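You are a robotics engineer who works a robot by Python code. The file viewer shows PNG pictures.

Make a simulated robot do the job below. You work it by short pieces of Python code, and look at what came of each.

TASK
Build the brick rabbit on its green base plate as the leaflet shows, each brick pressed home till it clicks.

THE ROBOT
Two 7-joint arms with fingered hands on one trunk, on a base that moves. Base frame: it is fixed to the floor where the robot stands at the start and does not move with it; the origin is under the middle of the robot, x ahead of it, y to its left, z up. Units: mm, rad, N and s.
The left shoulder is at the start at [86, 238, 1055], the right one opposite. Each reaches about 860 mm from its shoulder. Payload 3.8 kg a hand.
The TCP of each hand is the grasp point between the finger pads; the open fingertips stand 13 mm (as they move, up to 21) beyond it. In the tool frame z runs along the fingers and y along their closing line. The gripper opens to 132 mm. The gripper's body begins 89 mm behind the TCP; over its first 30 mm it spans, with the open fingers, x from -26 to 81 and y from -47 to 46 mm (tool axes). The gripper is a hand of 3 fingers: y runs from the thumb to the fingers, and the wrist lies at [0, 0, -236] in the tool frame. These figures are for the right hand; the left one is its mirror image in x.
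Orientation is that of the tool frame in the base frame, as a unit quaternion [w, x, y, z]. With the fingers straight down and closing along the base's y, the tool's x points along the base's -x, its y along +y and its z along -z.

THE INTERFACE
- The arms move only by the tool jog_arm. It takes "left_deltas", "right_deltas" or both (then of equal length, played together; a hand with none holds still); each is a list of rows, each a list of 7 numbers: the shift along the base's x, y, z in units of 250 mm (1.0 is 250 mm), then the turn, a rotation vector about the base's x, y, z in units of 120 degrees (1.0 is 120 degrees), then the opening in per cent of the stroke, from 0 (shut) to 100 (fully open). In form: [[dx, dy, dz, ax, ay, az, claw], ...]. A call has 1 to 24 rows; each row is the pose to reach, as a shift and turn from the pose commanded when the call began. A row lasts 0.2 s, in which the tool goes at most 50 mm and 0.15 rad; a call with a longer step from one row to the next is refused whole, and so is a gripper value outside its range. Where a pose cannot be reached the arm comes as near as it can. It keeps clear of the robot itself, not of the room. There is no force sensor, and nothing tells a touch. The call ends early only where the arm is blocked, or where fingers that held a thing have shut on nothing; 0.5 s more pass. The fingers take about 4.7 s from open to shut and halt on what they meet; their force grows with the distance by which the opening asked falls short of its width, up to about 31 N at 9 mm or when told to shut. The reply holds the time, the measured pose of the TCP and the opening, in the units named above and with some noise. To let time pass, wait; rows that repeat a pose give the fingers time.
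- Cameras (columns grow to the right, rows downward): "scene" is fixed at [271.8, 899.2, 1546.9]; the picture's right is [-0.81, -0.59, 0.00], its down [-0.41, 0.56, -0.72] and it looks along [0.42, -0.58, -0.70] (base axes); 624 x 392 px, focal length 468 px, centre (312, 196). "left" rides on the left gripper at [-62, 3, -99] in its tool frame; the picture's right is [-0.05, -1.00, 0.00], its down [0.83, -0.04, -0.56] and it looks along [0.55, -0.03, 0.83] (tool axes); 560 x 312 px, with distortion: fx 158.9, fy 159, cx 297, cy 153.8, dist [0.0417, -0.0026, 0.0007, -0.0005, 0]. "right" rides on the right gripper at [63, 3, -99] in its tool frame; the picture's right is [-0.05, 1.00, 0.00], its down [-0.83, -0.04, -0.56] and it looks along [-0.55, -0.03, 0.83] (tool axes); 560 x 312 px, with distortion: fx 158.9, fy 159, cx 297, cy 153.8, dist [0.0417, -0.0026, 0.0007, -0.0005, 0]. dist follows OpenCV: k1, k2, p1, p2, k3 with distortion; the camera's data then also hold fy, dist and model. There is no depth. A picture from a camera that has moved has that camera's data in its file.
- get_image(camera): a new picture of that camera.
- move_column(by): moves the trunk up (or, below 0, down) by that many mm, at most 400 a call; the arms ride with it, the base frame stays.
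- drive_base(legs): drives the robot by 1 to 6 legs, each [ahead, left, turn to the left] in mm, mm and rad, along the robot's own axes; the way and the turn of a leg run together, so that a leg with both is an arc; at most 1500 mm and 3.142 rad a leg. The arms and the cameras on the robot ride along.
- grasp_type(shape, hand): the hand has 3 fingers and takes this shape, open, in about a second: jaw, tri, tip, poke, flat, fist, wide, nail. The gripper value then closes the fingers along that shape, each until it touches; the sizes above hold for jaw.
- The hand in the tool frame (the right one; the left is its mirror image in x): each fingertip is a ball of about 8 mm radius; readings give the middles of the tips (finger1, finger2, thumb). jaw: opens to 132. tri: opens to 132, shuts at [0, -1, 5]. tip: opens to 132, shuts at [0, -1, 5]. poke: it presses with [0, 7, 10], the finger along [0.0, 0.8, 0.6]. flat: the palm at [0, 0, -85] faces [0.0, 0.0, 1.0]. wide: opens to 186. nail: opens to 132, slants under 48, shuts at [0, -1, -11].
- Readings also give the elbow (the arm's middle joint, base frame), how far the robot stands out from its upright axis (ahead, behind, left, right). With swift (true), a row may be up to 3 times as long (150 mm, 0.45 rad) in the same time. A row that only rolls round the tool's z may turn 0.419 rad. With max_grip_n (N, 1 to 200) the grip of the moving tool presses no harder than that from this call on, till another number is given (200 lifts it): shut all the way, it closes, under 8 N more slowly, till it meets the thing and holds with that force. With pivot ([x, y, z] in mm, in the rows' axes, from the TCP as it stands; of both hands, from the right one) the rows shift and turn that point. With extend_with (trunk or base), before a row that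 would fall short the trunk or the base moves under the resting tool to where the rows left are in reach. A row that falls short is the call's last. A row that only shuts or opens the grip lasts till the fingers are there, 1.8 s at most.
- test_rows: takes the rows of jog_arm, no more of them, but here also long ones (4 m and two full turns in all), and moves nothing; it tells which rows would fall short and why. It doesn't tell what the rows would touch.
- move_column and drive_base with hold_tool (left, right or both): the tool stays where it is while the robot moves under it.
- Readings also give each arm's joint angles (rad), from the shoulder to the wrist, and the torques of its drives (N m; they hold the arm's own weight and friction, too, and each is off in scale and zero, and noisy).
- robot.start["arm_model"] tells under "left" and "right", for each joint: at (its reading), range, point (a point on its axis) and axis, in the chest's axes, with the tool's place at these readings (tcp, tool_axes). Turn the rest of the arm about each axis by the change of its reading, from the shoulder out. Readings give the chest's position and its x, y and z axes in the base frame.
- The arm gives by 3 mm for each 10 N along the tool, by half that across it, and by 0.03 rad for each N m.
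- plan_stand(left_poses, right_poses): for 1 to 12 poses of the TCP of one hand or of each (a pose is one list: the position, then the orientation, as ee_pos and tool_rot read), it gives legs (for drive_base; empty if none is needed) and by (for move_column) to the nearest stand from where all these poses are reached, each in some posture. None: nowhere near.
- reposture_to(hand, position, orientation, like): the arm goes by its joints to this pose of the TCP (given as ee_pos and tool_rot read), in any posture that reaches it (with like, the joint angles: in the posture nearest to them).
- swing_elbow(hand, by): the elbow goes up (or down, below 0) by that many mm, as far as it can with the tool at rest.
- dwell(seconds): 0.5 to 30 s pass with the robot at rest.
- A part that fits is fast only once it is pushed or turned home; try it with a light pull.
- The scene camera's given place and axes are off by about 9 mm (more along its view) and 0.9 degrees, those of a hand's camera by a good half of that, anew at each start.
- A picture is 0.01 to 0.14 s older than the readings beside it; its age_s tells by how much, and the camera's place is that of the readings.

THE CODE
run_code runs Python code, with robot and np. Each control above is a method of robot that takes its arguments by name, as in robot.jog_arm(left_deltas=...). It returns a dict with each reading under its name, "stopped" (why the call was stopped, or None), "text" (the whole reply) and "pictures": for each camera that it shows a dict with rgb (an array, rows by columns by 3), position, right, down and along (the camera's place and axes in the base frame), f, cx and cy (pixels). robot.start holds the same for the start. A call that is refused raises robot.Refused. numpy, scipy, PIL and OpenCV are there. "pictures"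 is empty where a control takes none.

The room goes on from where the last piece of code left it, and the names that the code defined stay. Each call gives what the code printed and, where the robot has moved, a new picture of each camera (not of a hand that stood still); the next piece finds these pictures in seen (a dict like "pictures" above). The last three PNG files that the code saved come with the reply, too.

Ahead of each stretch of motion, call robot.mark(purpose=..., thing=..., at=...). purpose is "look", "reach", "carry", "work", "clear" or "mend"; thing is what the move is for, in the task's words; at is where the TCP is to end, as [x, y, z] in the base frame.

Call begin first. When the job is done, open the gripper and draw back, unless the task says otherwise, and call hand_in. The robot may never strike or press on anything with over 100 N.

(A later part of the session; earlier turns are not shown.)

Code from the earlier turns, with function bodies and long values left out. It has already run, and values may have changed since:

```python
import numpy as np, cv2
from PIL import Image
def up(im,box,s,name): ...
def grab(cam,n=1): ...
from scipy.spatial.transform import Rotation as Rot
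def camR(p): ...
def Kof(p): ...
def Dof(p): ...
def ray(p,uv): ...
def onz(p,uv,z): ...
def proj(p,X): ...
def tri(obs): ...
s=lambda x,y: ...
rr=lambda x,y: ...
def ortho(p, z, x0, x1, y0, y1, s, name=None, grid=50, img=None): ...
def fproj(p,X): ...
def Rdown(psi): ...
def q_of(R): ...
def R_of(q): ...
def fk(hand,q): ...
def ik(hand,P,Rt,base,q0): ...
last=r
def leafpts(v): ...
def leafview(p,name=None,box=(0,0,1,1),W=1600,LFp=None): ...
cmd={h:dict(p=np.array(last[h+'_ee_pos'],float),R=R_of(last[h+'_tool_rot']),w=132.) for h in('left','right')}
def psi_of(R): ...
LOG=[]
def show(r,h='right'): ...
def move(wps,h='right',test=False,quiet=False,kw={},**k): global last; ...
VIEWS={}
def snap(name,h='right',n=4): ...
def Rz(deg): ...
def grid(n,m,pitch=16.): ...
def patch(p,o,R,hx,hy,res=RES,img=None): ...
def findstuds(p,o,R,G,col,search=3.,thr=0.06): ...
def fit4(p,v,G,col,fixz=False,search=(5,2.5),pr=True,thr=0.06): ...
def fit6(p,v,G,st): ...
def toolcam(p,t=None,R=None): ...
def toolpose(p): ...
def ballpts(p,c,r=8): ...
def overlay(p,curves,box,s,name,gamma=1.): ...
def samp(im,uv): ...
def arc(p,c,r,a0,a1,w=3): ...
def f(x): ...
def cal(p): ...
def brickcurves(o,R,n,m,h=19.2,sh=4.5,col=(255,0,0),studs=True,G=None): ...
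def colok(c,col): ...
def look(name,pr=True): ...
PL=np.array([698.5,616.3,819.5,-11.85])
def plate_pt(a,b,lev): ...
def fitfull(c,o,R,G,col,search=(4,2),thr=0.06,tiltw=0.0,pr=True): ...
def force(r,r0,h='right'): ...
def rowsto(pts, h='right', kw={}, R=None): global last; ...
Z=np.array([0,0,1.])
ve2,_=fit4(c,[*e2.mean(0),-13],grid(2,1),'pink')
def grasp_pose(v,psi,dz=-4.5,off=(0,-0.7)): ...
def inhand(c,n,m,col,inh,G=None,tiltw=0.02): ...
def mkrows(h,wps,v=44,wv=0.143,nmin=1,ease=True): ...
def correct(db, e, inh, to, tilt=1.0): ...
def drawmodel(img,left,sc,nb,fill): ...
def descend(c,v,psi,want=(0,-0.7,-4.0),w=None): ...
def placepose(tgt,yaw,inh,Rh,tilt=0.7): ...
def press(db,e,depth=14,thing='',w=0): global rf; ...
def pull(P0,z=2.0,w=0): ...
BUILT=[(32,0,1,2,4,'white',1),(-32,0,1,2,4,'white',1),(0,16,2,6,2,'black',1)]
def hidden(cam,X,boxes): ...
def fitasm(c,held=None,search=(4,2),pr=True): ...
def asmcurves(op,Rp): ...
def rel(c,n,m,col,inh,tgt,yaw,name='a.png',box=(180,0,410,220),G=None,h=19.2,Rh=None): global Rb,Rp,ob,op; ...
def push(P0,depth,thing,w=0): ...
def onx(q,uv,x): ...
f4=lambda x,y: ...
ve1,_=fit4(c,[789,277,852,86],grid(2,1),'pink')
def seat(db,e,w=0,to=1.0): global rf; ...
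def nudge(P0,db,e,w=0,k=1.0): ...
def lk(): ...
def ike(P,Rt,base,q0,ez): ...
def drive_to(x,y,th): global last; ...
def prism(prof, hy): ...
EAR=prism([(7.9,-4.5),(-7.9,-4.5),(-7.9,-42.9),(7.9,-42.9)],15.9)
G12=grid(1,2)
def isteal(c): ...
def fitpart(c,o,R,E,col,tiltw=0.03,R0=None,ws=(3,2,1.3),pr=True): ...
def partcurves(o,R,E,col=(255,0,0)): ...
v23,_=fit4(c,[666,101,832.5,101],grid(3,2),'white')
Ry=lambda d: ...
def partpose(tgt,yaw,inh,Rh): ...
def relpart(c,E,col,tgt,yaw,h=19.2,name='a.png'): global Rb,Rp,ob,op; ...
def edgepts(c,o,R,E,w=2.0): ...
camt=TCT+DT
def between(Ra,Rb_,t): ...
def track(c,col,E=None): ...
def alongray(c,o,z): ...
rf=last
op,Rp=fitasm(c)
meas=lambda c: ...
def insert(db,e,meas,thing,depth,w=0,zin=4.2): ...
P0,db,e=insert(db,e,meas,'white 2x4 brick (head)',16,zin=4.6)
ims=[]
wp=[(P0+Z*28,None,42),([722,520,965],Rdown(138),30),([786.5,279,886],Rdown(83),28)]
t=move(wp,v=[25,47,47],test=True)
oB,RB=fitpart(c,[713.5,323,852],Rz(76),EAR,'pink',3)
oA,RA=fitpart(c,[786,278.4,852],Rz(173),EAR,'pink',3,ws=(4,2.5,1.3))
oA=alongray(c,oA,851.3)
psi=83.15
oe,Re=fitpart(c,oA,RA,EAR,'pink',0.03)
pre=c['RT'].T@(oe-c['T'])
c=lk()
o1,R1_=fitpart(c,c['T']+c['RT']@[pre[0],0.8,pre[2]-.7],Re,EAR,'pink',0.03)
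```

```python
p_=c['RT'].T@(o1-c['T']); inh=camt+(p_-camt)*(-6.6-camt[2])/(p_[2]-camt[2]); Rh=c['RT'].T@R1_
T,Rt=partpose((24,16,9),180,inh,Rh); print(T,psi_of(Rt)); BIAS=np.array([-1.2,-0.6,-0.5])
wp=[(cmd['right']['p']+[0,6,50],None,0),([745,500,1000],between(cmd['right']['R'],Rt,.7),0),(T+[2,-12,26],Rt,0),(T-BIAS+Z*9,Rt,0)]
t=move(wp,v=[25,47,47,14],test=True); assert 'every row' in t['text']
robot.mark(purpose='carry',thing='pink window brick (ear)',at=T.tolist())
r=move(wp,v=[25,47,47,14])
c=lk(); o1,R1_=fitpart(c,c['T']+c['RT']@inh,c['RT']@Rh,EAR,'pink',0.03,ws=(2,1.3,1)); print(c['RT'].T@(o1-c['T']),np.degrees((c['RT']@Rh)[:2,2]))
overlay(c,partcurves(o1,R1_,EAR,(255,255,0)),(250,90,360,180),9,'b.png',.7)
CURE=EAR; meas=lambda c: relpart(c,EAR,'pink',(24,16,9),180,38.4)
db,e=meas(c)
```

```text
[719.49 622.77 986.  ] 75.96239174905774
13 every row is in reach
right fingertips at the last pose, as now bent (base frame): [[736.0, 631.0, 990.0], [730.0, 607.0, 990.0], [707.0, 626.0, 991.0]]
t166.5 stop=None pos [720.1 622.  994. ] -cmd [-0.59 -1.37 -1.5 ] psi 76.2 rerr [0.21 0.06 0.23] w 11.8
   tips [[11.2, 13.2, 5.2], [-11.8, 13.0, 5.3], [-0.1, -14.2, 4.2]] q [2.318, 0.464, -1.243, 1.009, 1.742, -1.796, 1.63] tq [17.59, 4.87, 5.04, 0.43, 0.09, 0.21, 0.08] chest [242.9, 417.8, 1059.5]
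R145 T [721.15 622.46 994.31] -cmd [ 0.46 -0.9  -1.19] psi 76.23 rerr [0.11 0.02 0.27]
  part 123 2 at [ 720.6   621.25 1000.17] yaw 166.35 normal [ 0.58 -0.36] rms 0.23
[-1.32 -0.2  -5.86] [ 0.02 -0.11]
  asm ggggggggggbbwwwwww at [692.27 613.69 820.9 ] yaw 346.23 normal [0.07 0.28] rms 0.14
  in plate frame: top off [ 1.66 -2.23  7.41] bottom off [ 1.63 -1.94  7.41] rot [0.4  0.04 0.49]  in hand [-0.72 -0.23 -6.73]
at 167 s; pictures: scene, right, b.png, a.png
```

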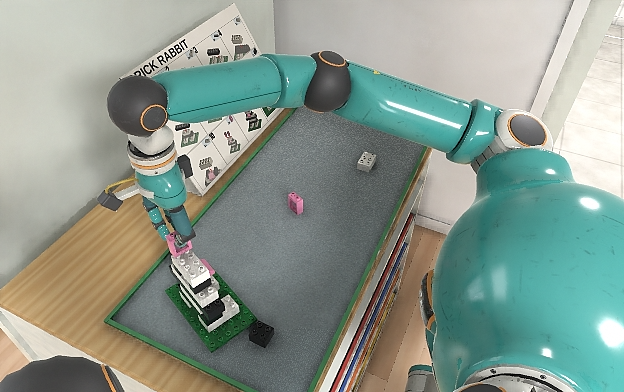

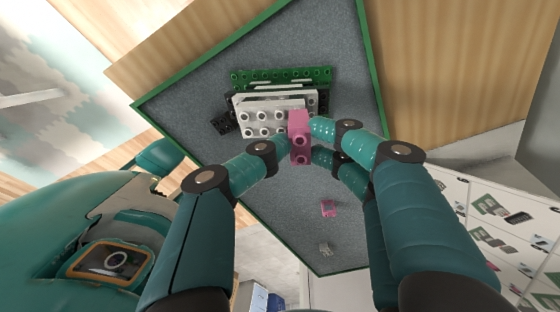

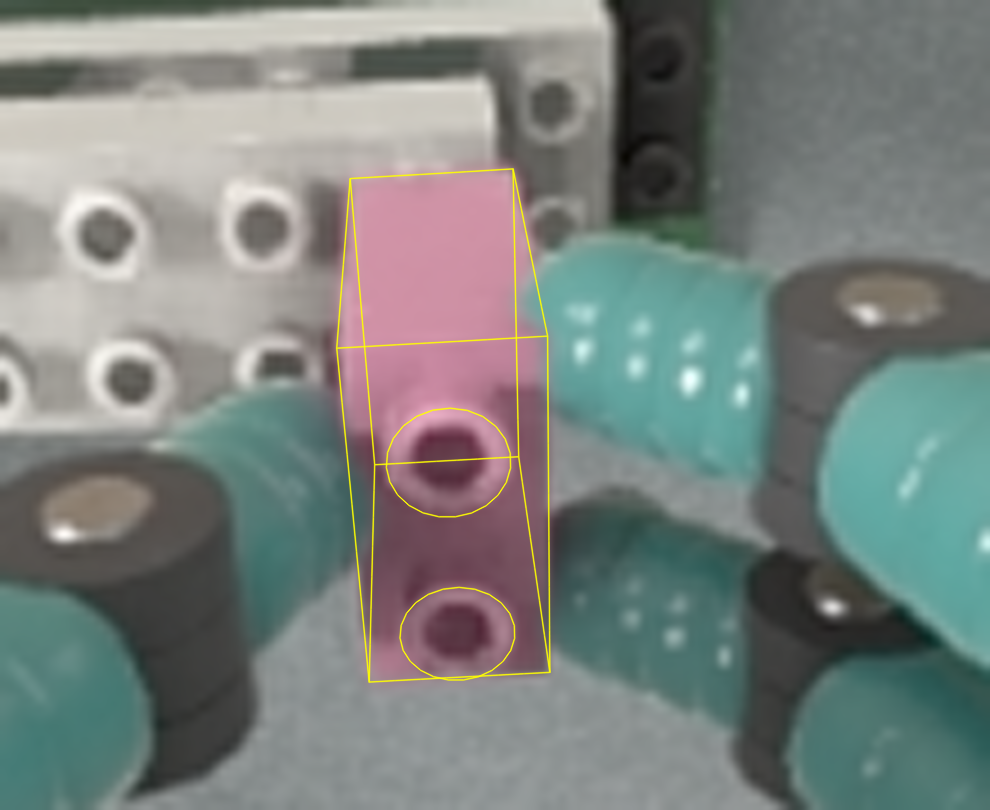

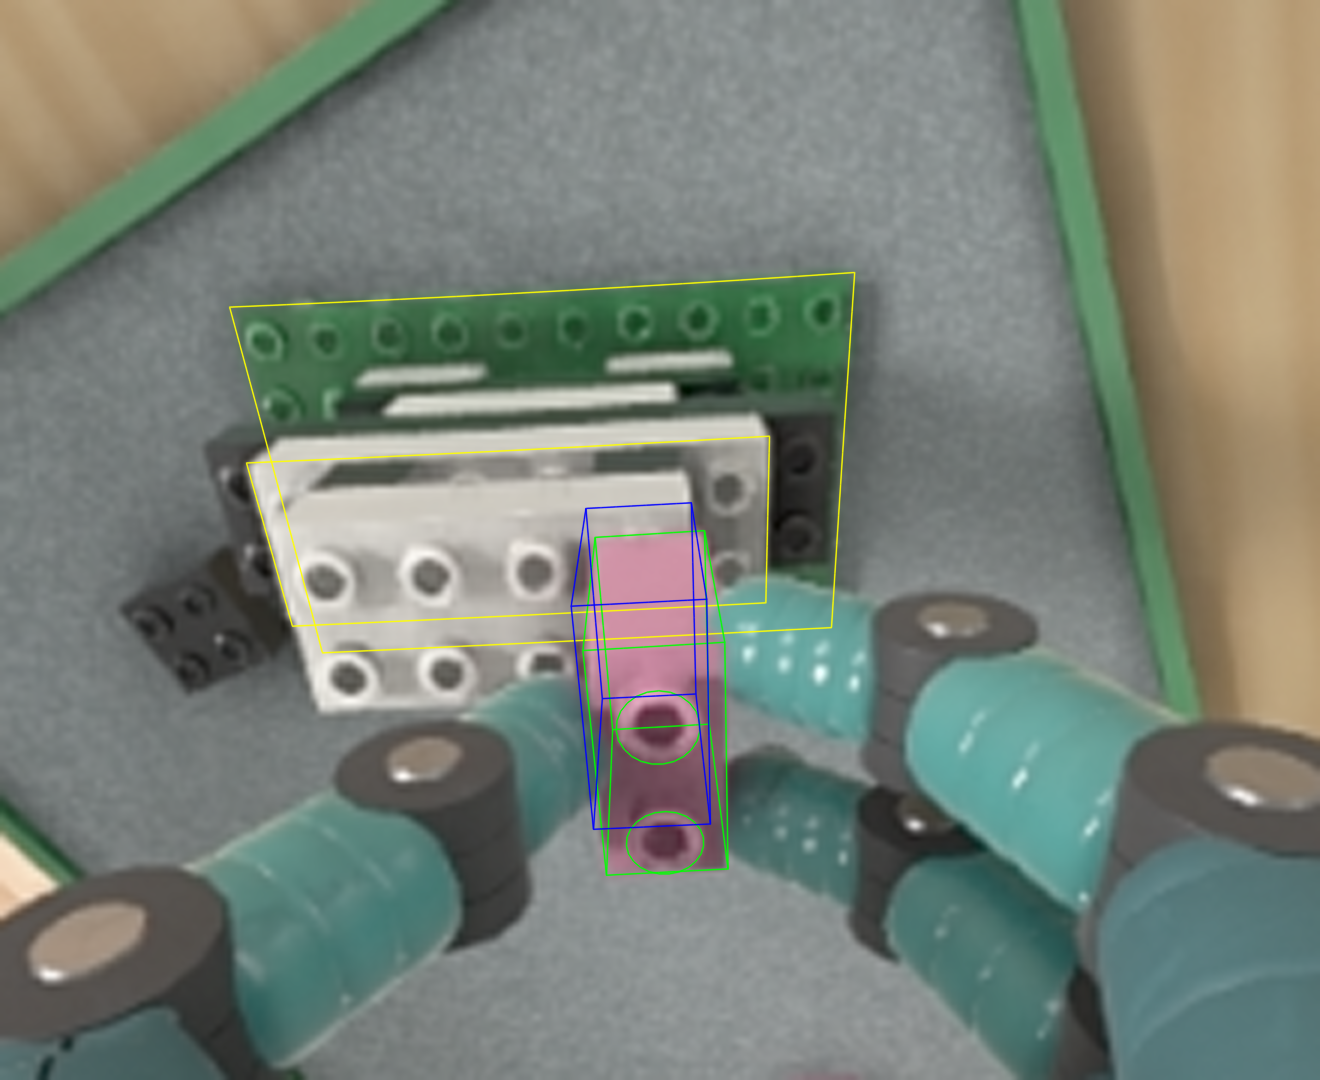

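```python
Rh=c['RT'].T@R1_
db,e=meas(c)
P0,db,e=insert(db,e,meas,'pink window brick (ear)',10,zin=4.3)
```

```text
asm ggggggggggbbwwwwww at [692.27 613.69 820.9 ] yaw 346.23 normal [0.07 0.28] rms 0.14
  in plate frame: top off [ 1.72 -2.23  7.44] bottom off [ 1.23 -1.86  7.44] rot [0.5  0.65 0.03]  in hand [-0.72 -0.17 -6.76]
t167.3 stop=None pos [720.1 624.5 989.4] -cmd [ 0.1  -0.72  0.35] psi 76.2 rerr [ 0.28 -0.03  0.25] w 11.8
   tips [[11.2, 13.2, 5.2], [-11.8, 13.0, 5.3], [-0.1, -14.2, 4.2]] q [2.313, 0.459, -1.243, 1.007, 1.735, -1.789, 1.632] tq [14.82, 4.23, 3.98, 0.03, -0.09, -0.03, 0.01] chest [242.6, 417.8, 1059.6]
R146 T [719.49 625.44 989.82] -cmd [-0.5   0.22  0.77] psi 76.20 rerr [ 0.33 -0.2   0.26]
  asm ggggggggggwwwwww at [691.48 614.24 819.75] yaw 346.26 normal [-0.15  0.06] rms 0.12
  in plate frame: top off [0.81 0.73 4.11] bottom off [0.32 1.1  4.11] rot [0.49 0.65 0.17]  in hand [-0.72 -0.16 -6.91]
F [ 0.62 -1.07 -4.25]
t168.3 stop=None pos [719.  623.3 988.6] -cmd [-0.55 -1.13 -0.45] psi 75.9 rerr [ 0.29 -0.03  0.04] w 11.9
   tips [[11.2, 13.2, 5.2], [-11.8, 13.0, 5.3], [-0.1, -14.2, 4.2]] q [2.309, 0.463, -1.241, 1.016, 1.733, -1.789, 1.646] tq [15.42, 4.87, 4.23, 0.62, 0.08, 0.05, -0.05] chest [242.6, 417.8, 1059.6]
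R147 T [719.23 623.95 988.69] -cmd [-0.32 -0.48 -0.36] psi 75.67 rerr [ 0.18 -0.14 -0.16]
  asm ggggggggggbwwwwww at [691.56 613.63 819.83] yaw 346.30 normal [-0.04  0.23] rms 0.17
  in plate frame: top off [ 0.5  -0.8   2.87] bottom off [ 0.04 -0.4   2.88] rot [ 0.53  0.61 -0.33]  in hand [-0.72 -0.15 -6.8 ]
F [-0.02 -0.72 -3.23]
t169.2 stop=None pos [718.1 623.1 984. ] -cmd [-1.45 -1.33  5.95] psi 75.9 rerr [ 0.34 -0.28  0.04] w 12.7
   tips [[11.2, 13.2, 5.2], [-11.8, 13.0, 5.3], [-0.2, -12.7, 2.5]] q [2.299, 0.466, -1.239, 1.033, 1.726, -1.778, 1.653] tq [9.12, 2.87, 1.67, 1.1, 0.27, -0.01, 0.09] chest [241.6, 416.6, 1058.4]
F [ -0.67  -0.8  -14.32]
R148 T [719.55 624.26 983.86] -cmd [-0.   -0.17  5.81] psi 75.84 rerr [ 0.5  -0.45  0.  ]
  asm ggggggggggwwwwww at [692.39 613.5  819.88] yaw 346.39 normal [-0.07  0.18] rms 0.14
  in plate frame: top off [ 0.16 -0.4  -0.45] bottom off [-0.14  0.24 -0.44] rot [ 0.86  0.4  -0.4 ]  in hand [-0.73  0.1  -8.38]
at 169 s; pictures: scene, right, a.png
```

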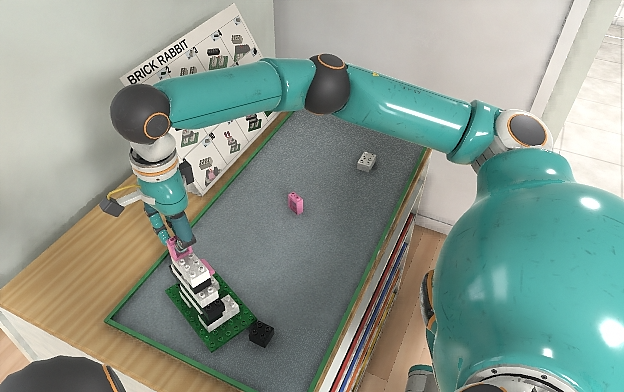

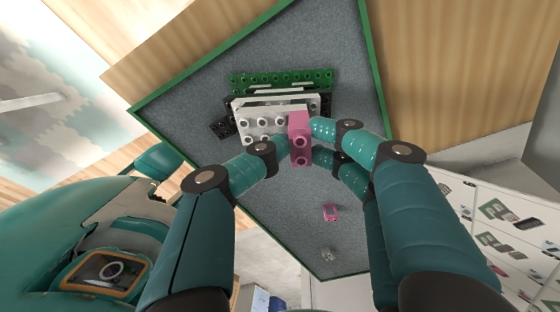

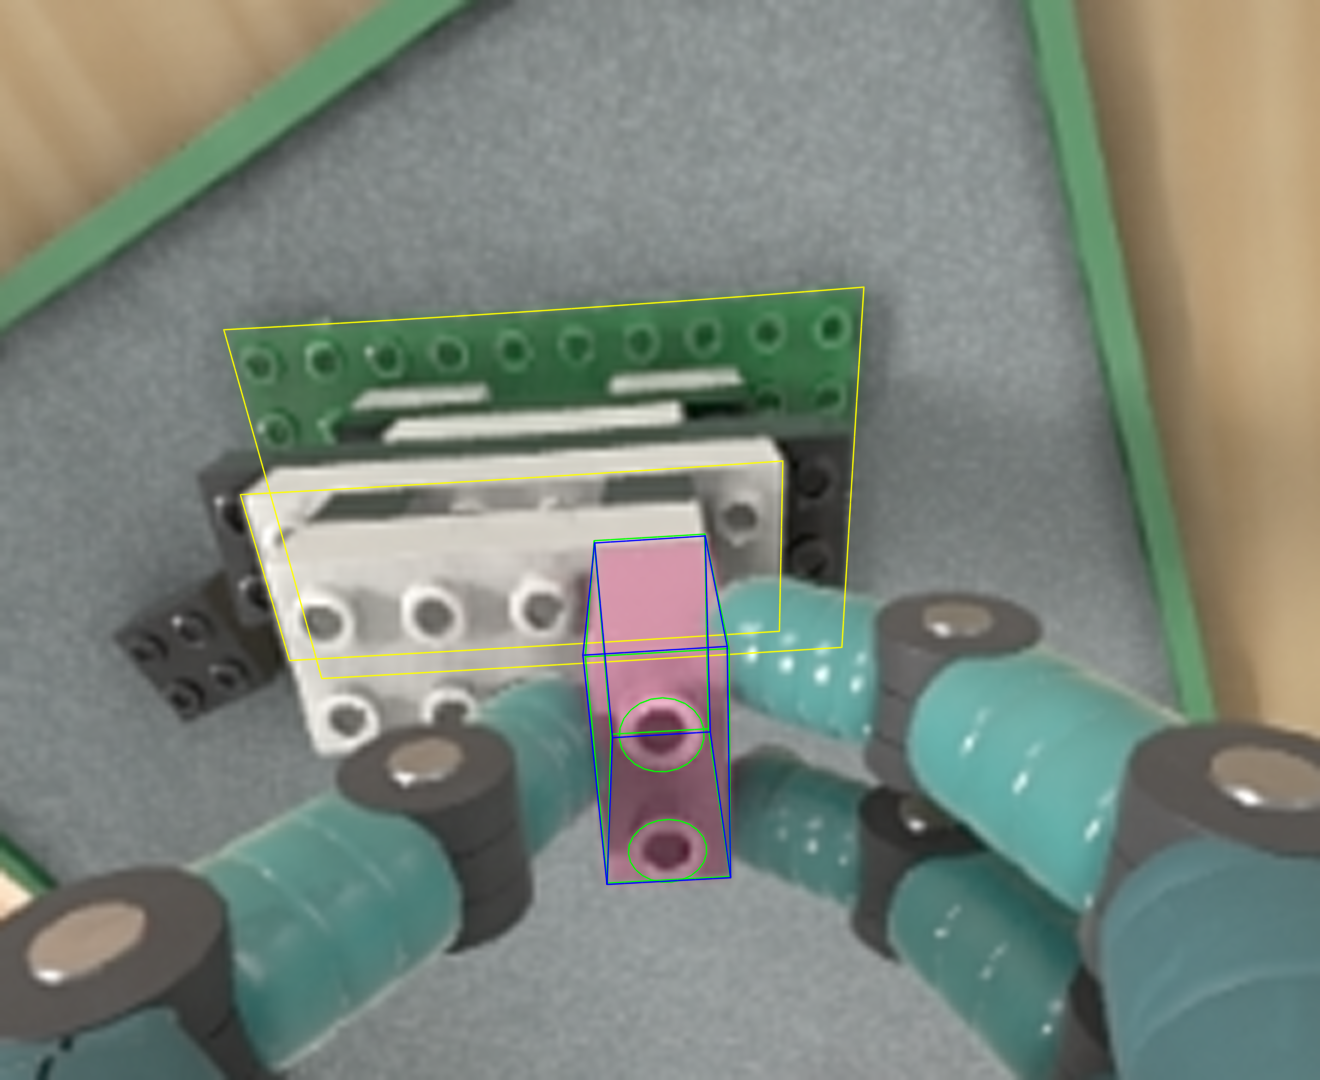

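```python
rowsto([(P0+Z*a,0) for a in(-12,-7,-2,1.8)]); print('F',force(last,rf))
db,e=meas(lk())
assert db[2]<0.6
BUILT.append((24,16,9,1,2,'pink',2))
robot.mark(purpose='clear',thing='pink window brick (ear)',at=(P0+Z*28).tolist())
r=rowsto([(P0+Z*-2.2,0),(P0+Z*-2.2,28)])
wp=[(P0+Z*26,None,28),([718,520,995],Rdown(105),28),([713.8,325.5,886],Rdown(166),28)]
t=move(wp,v=[25,47,47],test=True); assert 'every row' in t['text']
robot.mark(purpose='reach',thing='second pink window brick (ear)',at=[713,325,847])
r=move(wp,v=[25,47,47])
c=lk(); oB,RB=fitpart(c,[713,324.5,851.5],Rz(76),EAR,'pink',3,ws=(4,2.5,1.3)); v23b,_=fit4(c,v23,grid(3,2),'white'); fit4(c,np.r_[oB,76],G12,'pink')
overlay(c,partcurves(oB,RB,EAR,(255,255,0)),(200,40,400,190),5,'b.png',.7);
```

```text
t170.4 stop=None pos [719.  622.6 989.6] -cmd [-0.55 -1.83 -0.25] psi 75.8 rerr [ 0.13 -0.01 -0.05] w 12.7
   tips [[11.2, 13.2, 5.2], [-11.8, 13.0, 5.3], [-0.2, -13.4, 3.5]] q [2.306, 0.459, -1.234, 1.014, 1.728, -1.794, 1.648] tq [18.56, 5.11, 5.64, 0.39, 0.15, 0.12, 0.06] chest [242.5, 416.8, 1058.6]
F [-0.36 -0.3   2.12]
R149 T [719.09 623.68 988.4 ] -cmd [-0.46 -0.75 -1.45] psi 75.70 rerr [ 0.09 -0.1  -0.13]
  asm ggggggggggbwwwwww at [693.98 614.3  821.98] yaw 346.06 normal [-1.02 -0.2 ] rms 0.16
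  in plate frame: top off [ 0.72 -0.23  0.01] bottom off [-0.39 -0.4   0.03] rot [-0.24  1.48 -0.72]  in hand [-0.72 -0.17 -6.89]
t171.7 stop=None pos [718.3 622.7 985. ] -cmd [-1.25 -1.73 -0.85] psi 75.8 rerr [ 0.13 -0.01 -0.05] w 28.4
   tips [[12.2, 21.7, 5.0], [-12.1, 21.8, 5.2], [-0.8, -22.4, 3.8]] q [2.299, 0.461, -1.236, 1.023, 1.724, -1.789, 1.651] tq [16.79, 5.44, 4.85, 0.03, 0.09, 0.1, 0.05] chest [242.5, 416.8, 1058.6]
14 every row is in reach
right fingertips at the last pose, as now bent (base frame): [[707.0, 349.0, 880.0], [730.0, 343.0, 880.0], [708.0, 302.0, 881.0]]
t175.0 stop=None pos [712.  323.6 886.7] -cmd [-1.8 -1.9  0.7] psi 166.0 rerr [ 0.13  0.1  -0.01] w 29.0
   tips [[12.2, 21.7, 5.0], [-12.1, 21.8, 5.2], [-0.8, -22.4, 3.8]] q [1.852, 1.396, -1.143, 2.032, 1.737, -1.604, 0.061] tq [11.21, 4.18, 5.56, -0.15, 0.19, 0.13, 0.13] chest [242.5, 416.8, 1058.7]
R150 T [713.09 325.02 884.54] -cmd [-0.71 -0.48 -1.46] psi 165.93 rerr [ 0.2   0.09 -0.07]
  part 123 2 at [713.92 324.83 848.63] yaw 75.73 normal [ 0.4 -0. ] rms 0.19
white 6 pose [664.39 101.65 830.94 100.6 ] rms px 0.09
pink 2 pose [712.42 325.4  851.26  75.64] rms px 0.00
at 175 s; pictures: scene, right, a.png, b.png
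```

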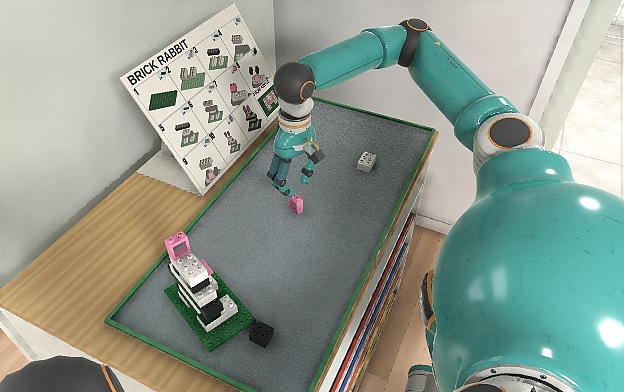

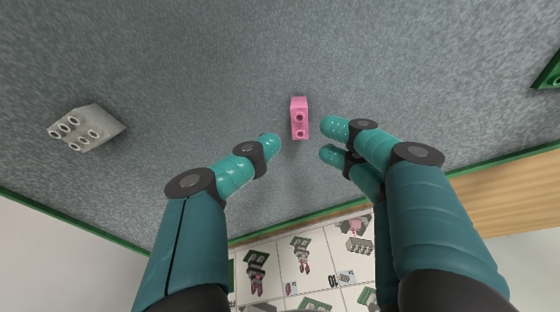

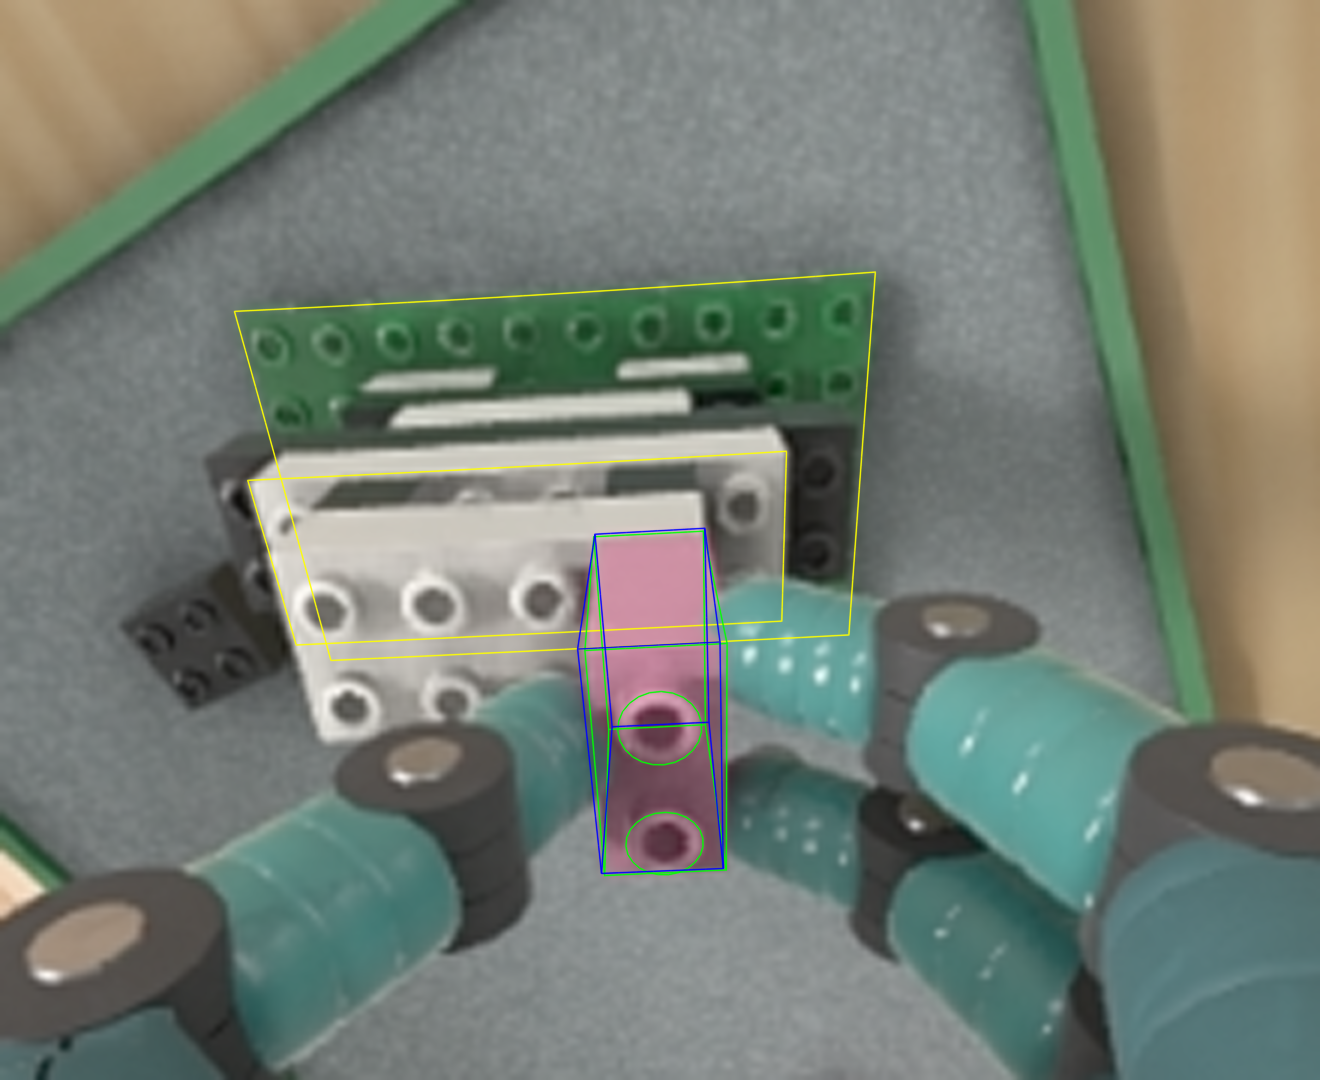

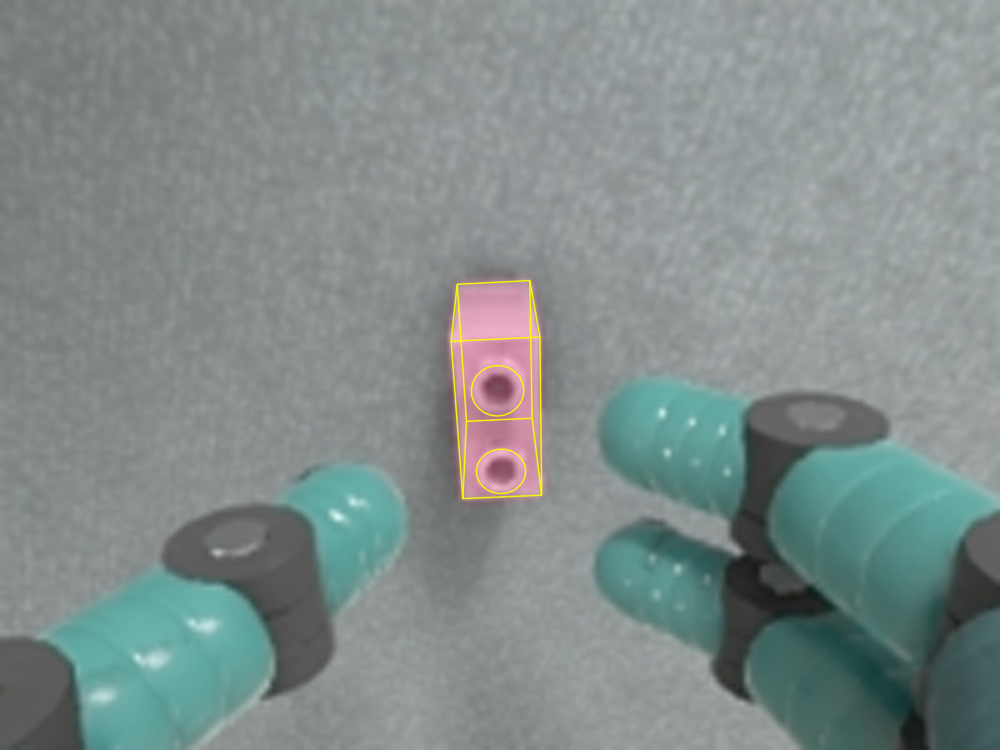

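```python
import inspect
print(cmd['right'], oB, psi_of(cmd['right'][1]) if not isinstance(cmd['right'],dict) else None)
print(PL, BIAS if 'BIAS' in globals() else None)
c=lk()
overlay(c,partcurves(oB,RB,EAR) if len(inspect.signature(partcurves).parameters)>=3 else [],(200,60,400,260),4,'chk.png')
```

```text
{'p': array([713.8, 325.5, 886. ]), 'R': array([[-0.97,  0.24,  0.  ],
       [ 0.24,  0.97,  0.  ],
       [-0.  , -0.  , -1.  ]]), 'w': np.float64(28.0)} [713.92 324.83 848.63] None
[691.8  612.4  819.8  -13.85] [-1.2 -0.6 -0.5]
R151 T [713.09 325.02 884.54] -cmd [-0.71 -0.48 -1.46] psi 165.93 rerr [ 0.2   0.09 -0.07]
at 175 s; pictures: chk.png
```

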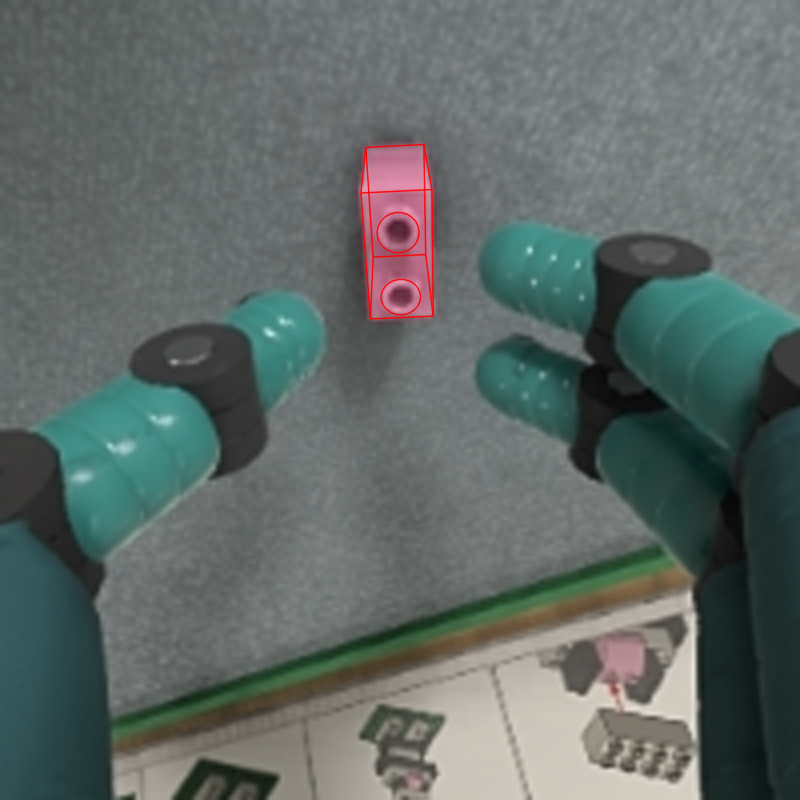

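```python
oB,RB=fitpart(c,oB,RB,EAR,'pink',0.03)
oB=alongray(c,oB,850.5); psi=165.7
print(oB)
robot.mark(purpose='reach',thing='second pink ear brick',at=[float(oB[0]),float(oB[1]),float(oB[2]-4.8)])
descend(c,np.r_[oB,psi],psi,(0,0,-4.8))
c=lk(); oe,Re=fitpart(c,oB,RB,EAR,'pink',0.03); pre=c['RT'].T@(oe-c['T']); print('pre',pre, np.degrees(Rot.from_matrix(c['RT'].T@Re).as_euler('zyx')))
overlay(c,partcurves(oe,Re,EAR),(220,40,380,200),5,'chk.png')
```

```text
part 123 2 at [713.99 324.82 848.52] yaw 75.71 normal [0.55 0.04] rms 0.19
[713.15 325.04 850.5 ]
t176.0 stop=None pos [713.1 324.5 846.9] -cmd [-0.76 -1.02 -0.26] psi 165.9 rerr [-0.    0.    0.13] w 29.0
   tips [[12.2, 21.7, 5.0], [-12.1, 21.8, 5.2], [-0.8, -22.4, 3.8]] q [1.777, 1.377, -1.171, 2.04, 1.658, -1.538, 0.07] tq [10.89, 5.73, 6.18, 1.37, 0.1, 0.21, 0.09] chest [242.6, 416.8, 1058.7]
R152 T [714.68 325.52 846.12] -cmd [ 0.82  0.   -1.04] psi 165.80 rerr [0.16 0.13 0.06]
  part 158 2 at [714.01 324.75 850.58] yaw 75.68 normal [0.29 0.08] rms 0.15
pre [ 0.48 -0.9  -4.46] [ -90.12   -0.1  -179.73]
at 176 s; pictures: scene, right, chk.png
```

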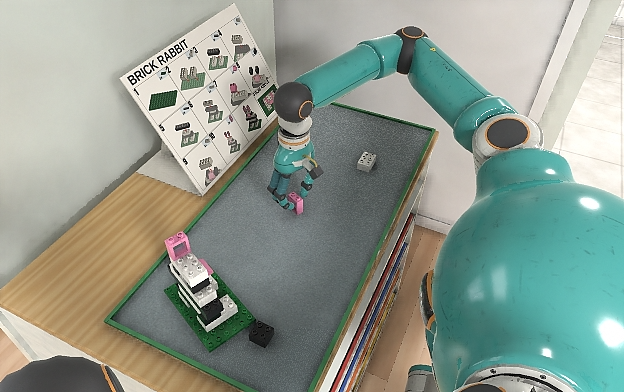

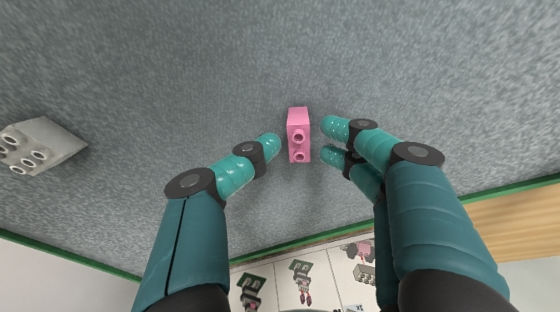

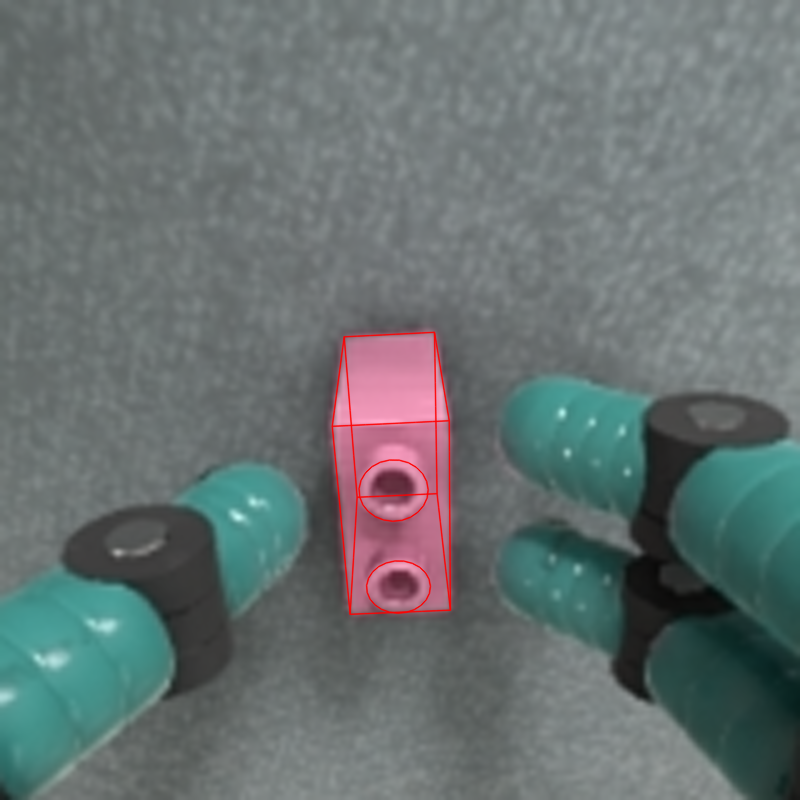

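```python
move([(None,None,0)],kw=dict(max_grip_n=20))
c=lk(); o1,R1_=fitpart(c,c['T']+c['RT']@[pre[0],0.5,pre[2]-.7],Re,EAR,'pink',0.03)
p_=c['RT'].T@(o1-c['T']); print('p_',p_)
z_in=p_[2]-0.7
inh=camt+(p_-camt)*(z_in-camt[2])/(p_[2]-camt[2]); Rh=c['RT'].T@R1_
print(inh,np.degrees(Rot.from_matrix(Rh).as_euler('zyx')))
T,Rt=partpose((-24,16,9),180,inh,Rh); print(T,psi_of(Rt),Rt)
overlay(c,partcurves(o1,R1_,EAR),(220,40,380,200),5,'chk.png')
p=cmd['right']['p']; R=cmd['right']['R']
BIAS=np.array([-1,-0.8,-0.5])
wp=[(p+Z*50,R,0),(np.array([690,500,1005.]),between(R,Rt,.7),0),(T+[0,-22,28],Rt,0),(T-BIAS+Z*9,Rt,0)]
move(wp,test=True)
for h_,e_,r_ in LOG[-14:]: print(np.round(e_['p'],1), round(psi_of(e_['R']),1), e_['w'])
```

```text
t177.6 stop=None pos [713.1 324.3 847.2] -cmd [-0.76 -1.22  0.04] psi 165.9 rerr [-0.    0.    0.13] w 13.1
   tips [[11.9, 12.9, 5.4], [-12.0, 13.0, 5.0], [0.1, -13.9, 3.0]] q [1.777, 1.379, -1.171, 2.04, 1.658, -1.538, 0.07] tq [11.13, 4.9, 6.14, 0.44, 0.12, 0.1, 0.06] chest [242.5, 416.8, 1058.7]
R153 T [714.65 325.34 846.35] -cmd [ 0.79 -0.18 -0.8 ] psi 165.79 rerr [0.18 0.09 0.06]
  part 114 2 at [714.42 325.39 851.53] yaw 77.19 normal [1.29 2.49] rms 0.19
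p_ [ 0.24  0.   -5.18]
[ 0.68  0.01 -5.88] [ -88.61   -0.51 -177.12]
[672.24 634.46 986.73] 254.75860731019955 [[-0.26 -0.96 -0.05]
 [-0.96  0.26  0.02]
 [-0.01  0.05 -1.  ]]
15 every row is in reach
right fingertips at the last pose, as now bent (base frame): [[657.0, 626.0, 991.0], [663.0, 649.0, 991.0], [686.0, 631.0, 992.0]]
[696.6 628.7 952.2] 166.2 0
[696.6 628.7 948.6] 166.2 42
[786.5 279.  886. ] 83.0 28.0
[788.5 279.4 847. ] 83.0 28.0
[788.5 279.4 847. ] 83.0 0.0
[720.7 623.4 995.5] 76.0 0.0
[720.  625.2 989.1] 75.9 0
[719.6 624.4 989.1] 75.8 0
[719.6 624.4 978.1] 75.8 0
[719.6 624.4 989.9] 75.8 0
[719.6 624.4 985.9] 75.8 28
[713.8 325.5 886. ] 166.0 28.0
[713.9 325.5 847.2] 165.7 28.0
[713.9 325.5 847.2] 165.7 0.0
at 178 s; pictures: scene, right, chk.png
```

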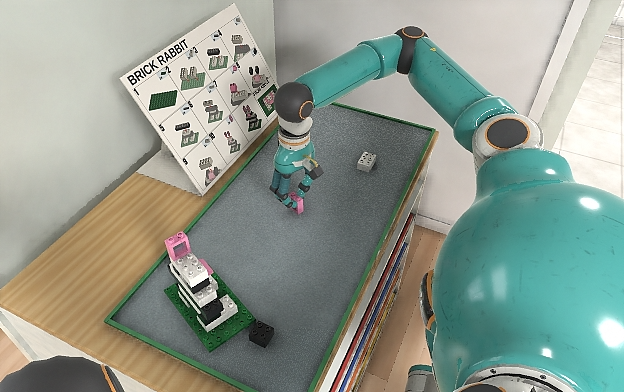

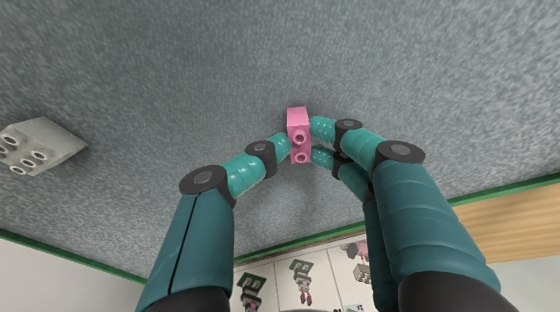

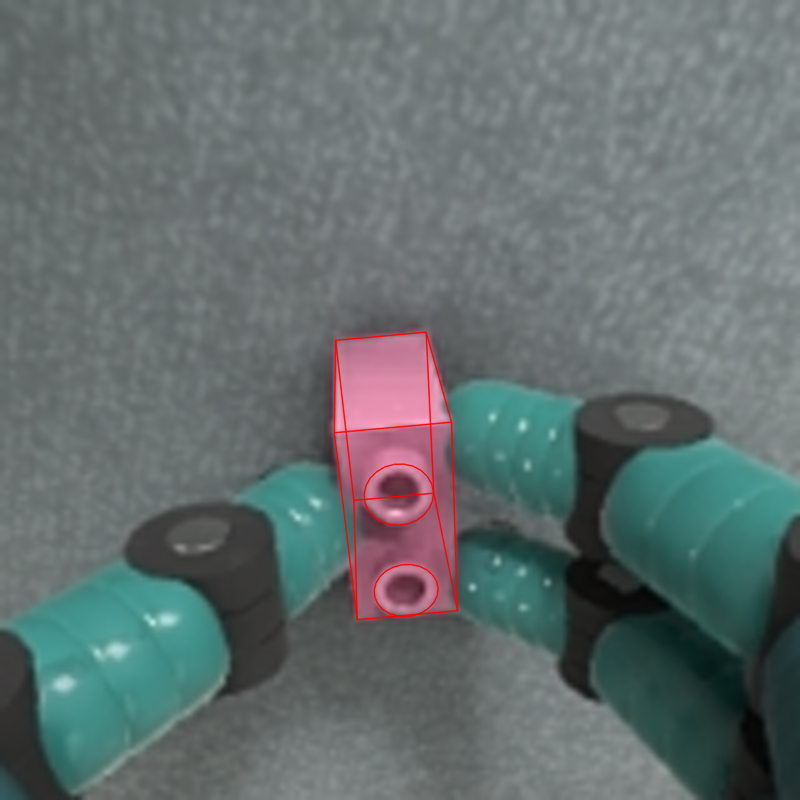

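```python
robot.mark(purpose='carry',thing='second pink ear brick',at=(T-BIAS).tolist())
move(wp,v=[40,44,44,20])
c=lk()
o2,R2=fitpart(c,c['T']+c['RT']@inh,c['RT']@Rh,EAR,'pink',0.03,ws=(2,1.3,1))
print('in hand',c['RT'].T@(o2-c['T']),np.degrees(Rot.from_matrix(c['RT'].T@R2).as_euler('zyx')))
overlay(c,partcurves(o2,R2,EAR),(220,40,380,200),5,'chk.png')
Rh_old=Rh.copy(); Rh=c['RT'].T@R2
CURE=EAR; meas=lambda c: relpart(c,EAR,'pink',(-24,16,9),180,38.4)
db,e=meas(c); print(db,e,op)
```

```text
t181.2 stop=None pos [672.4 634.8 996. ] -cmd [-0.84 -0.46 -0.23] psi 254.8 rerr [-0.06 -0.44  0.02] w 13.2
   tips [[11.9, 12.9, 5.4], [-12.0, 13.0, 5.0], [0.1, -13.9, 3.0]] q [2.306, 0.463, -1.19, 1.133, 1.785, -1.789, -1.344] tq [16.69, 5.34, 5.63, 0.42, 0.1, 0.21, 0.09] chest [242.6, 417.0, 1058.2]
R154 T [673.86 635.71 995.8 ] -cmd [ 0.61  0.45 -0.43] psi 254.77 rerr [-0.01 -0.3   0.01]
  part 127 2 at [ 674.19  635.31 1000.6 ] yaw 165.97 normal [-0.32 -0.84] rms 0.30
in hand [ 0.25 -0.21 -4.82] [ -88.8     0.31 -177.32]
  asm ggggggggggggggggggwwwwwwwbbwwwwp at [694.93 612.14 819.59] yaw 345.99 normal [0.05 0.49] rms 0.15
  in plate frame: top off [-1.5  -0.51  9.14] bottom off [-1.48  0.52  9.15] rot [ 1.38 -0.04 -0.08]  in hand [ 0.68 -0.19 -5.58]
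[-1.3   0.94  9.14] [ 1.33 -0.37 -0.08] [694.93 612.14 819.59]
at 181 s; pictures: scene, right, chk.png, a.png
```

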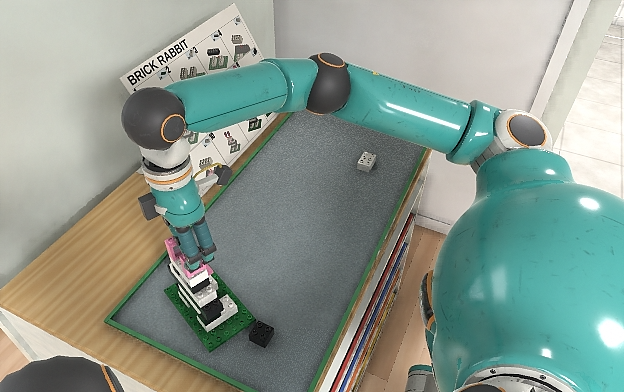

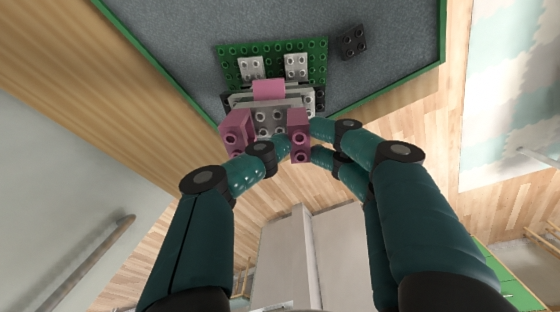

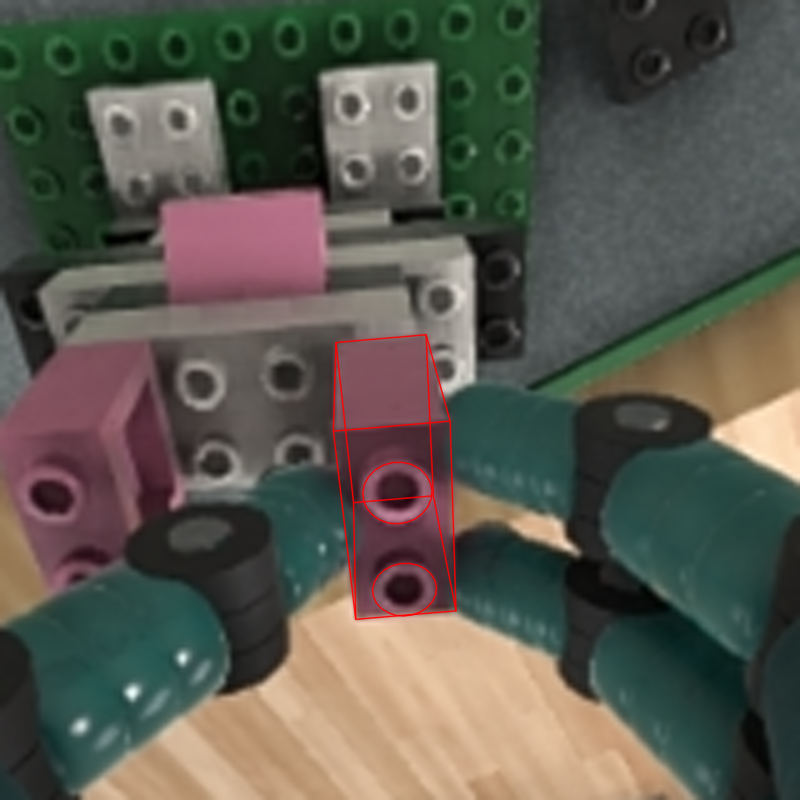

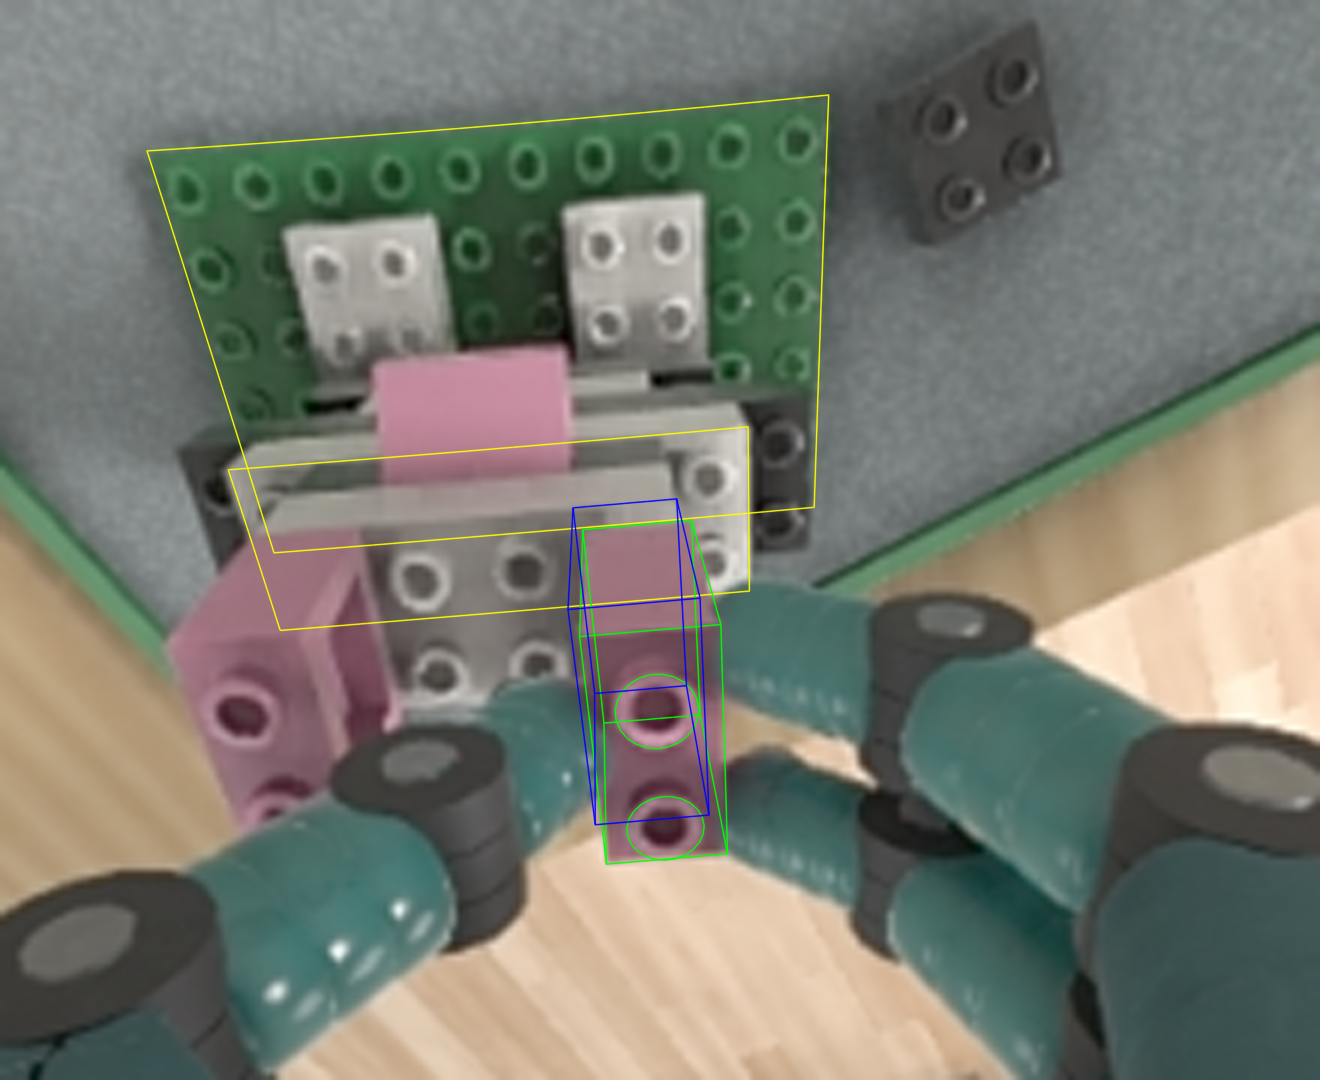

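```python
Rh=between(Rh,Rh_old,0.4)
db,e=meas(c)
P0,db,e=insert(db,e,meas,'second pink ear brick',10,zin=4.3); print(P0,db,e)
```

```text
asm ggggggggggggggggggwwwwwwwbbwwwwp at [694.93 612.14 819.59] yaw 345.99 normal [0.05 0.49] rms 0.15
  in plate frame: top off [-1.52 -0.51  9.19] bottom off [-1.43  0.27  9.2 ] rot [ 1.05 -0.11 -0.19]  in hand [ 0.68 -0.18 -5.64]
t182.3 stop=None pos [675.6 634.7 990.5] -cmd [1.17 0.06 2.46] psi 254.8 rerr [-0.01 -0.12 -0.13] w 13.3
   tips [[11.2, 12.5, 5.6], [-11.7, 13.6, 3.6], [0.1, -13.9, 3.0]] q [2.3, 0.464, -1.211, 1.131, 1.796, -1.772, -1.354] tq [13.85, 3.97, 3.73, 1.21, 0.45, -0.22, 0.07] chest [241.6, 417.2, 1060.2]
R155 T [674.88 634.02 988.48] -cmd [ 0.45 -0.63  0.44] psi 254.75 rerr [-0.06 -0.07 -0.16]
  asm gggggggggggggggggggwwwwwwwwbbwwwwp at [693.23 610.88 817.33] yaw 346.02 normal [0.02 0.56] rms 0.16
  in plate frame: top off [ 1.5  -0.44  5.37] bottom off [1.39 0.31 5.38] rot [ 1.01  0.15 -0.27]  in hand [ 0.68 -0.23 -6.85]
F [-1.86 -1.63 -6.3 ]
t183.4 stop=None pos [671.8 634.4 989. ] -cmd [-1.49 -0.23  0.96] psi 255.4 rerr [ 0.14 -0.3   0.27] w 13.3
   tips [[11.8, 13.3, 5.5], [-11.7, 13.6, 3.6], [0.1, -13.9, 3.0]] q [2.297, 0.469, -1.21, 1.148, 1.792, -1.768, -1.351] tq [14.35, 4.34, 4.59, 1.01, 0.44, 0.03, 0.09] chest [241.7, 417.2, 1060.1]
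R156 T [673.31 633.33 988.7 ] -cmd [ 0.02 -1.3   0.66] psi 255.21 rerr [ 0.11 -0.2   0.13]
  asm gggggggggggggggggggwwwwwwwwbbwwwwp at [693.44 611.26 818.52] yaw 346.08 normal [0.09 0.48] rms 0.16
  in plate frame: top off [-0.31 -1.68  3.58] bottom off [-0.29 -0.82  3.59] rot [ 1.14 -0.03  0.66]  in hand [ 0.68 -0.17 -6.09]
F [-1.63 -0.64 -4.28]
t184.3 stop=None pos [672.8 633.7 985.5] -cmd [-0.49 -0.93  8.46] psi 255.2 rerr [ 0.46 -0.34  0.1 ] w 13.4
   tips [[12.4, 12.5, 4.5], [-11.7, 13.6, 3.6], [0.1, -13.9, 3.0]] q [2.286, 0.471, -1.208, 1.159, 1.784, -1.759, -1.346] tq [8.17, 1.39, 0.79, 1.72, 0.49, -0.19, 0.0] chest [241.1, 416.9, 1060.3]
F [ -2.44  -1.13 -17.62]
R157 T [671.59 634.47 984.43] -cmd [-1.7  -0.16  7.39] psi 255.19 rerr [ 0.31 -0.23  0.11]
  asm ggggggggggggggggggggwwwwwwwwbbwwwwp at [691.71 611.83 818.76] yaw 346.06 normal [-0.1   0.26] rms 0.16
  in plate frame: top off [ 0.15 -0.37  0.89] bottom off [0.06 0.44 0.9 ] rot [1.09 0.12 0.72]  in hand [ 0.68 -0.27 -7.92]
[673.29 634.63 987.04] [0.16 0.41 0.9 ] [ 1.08 -0.14  0.73]
at 184 s; pictures: scene, right, a.png
```

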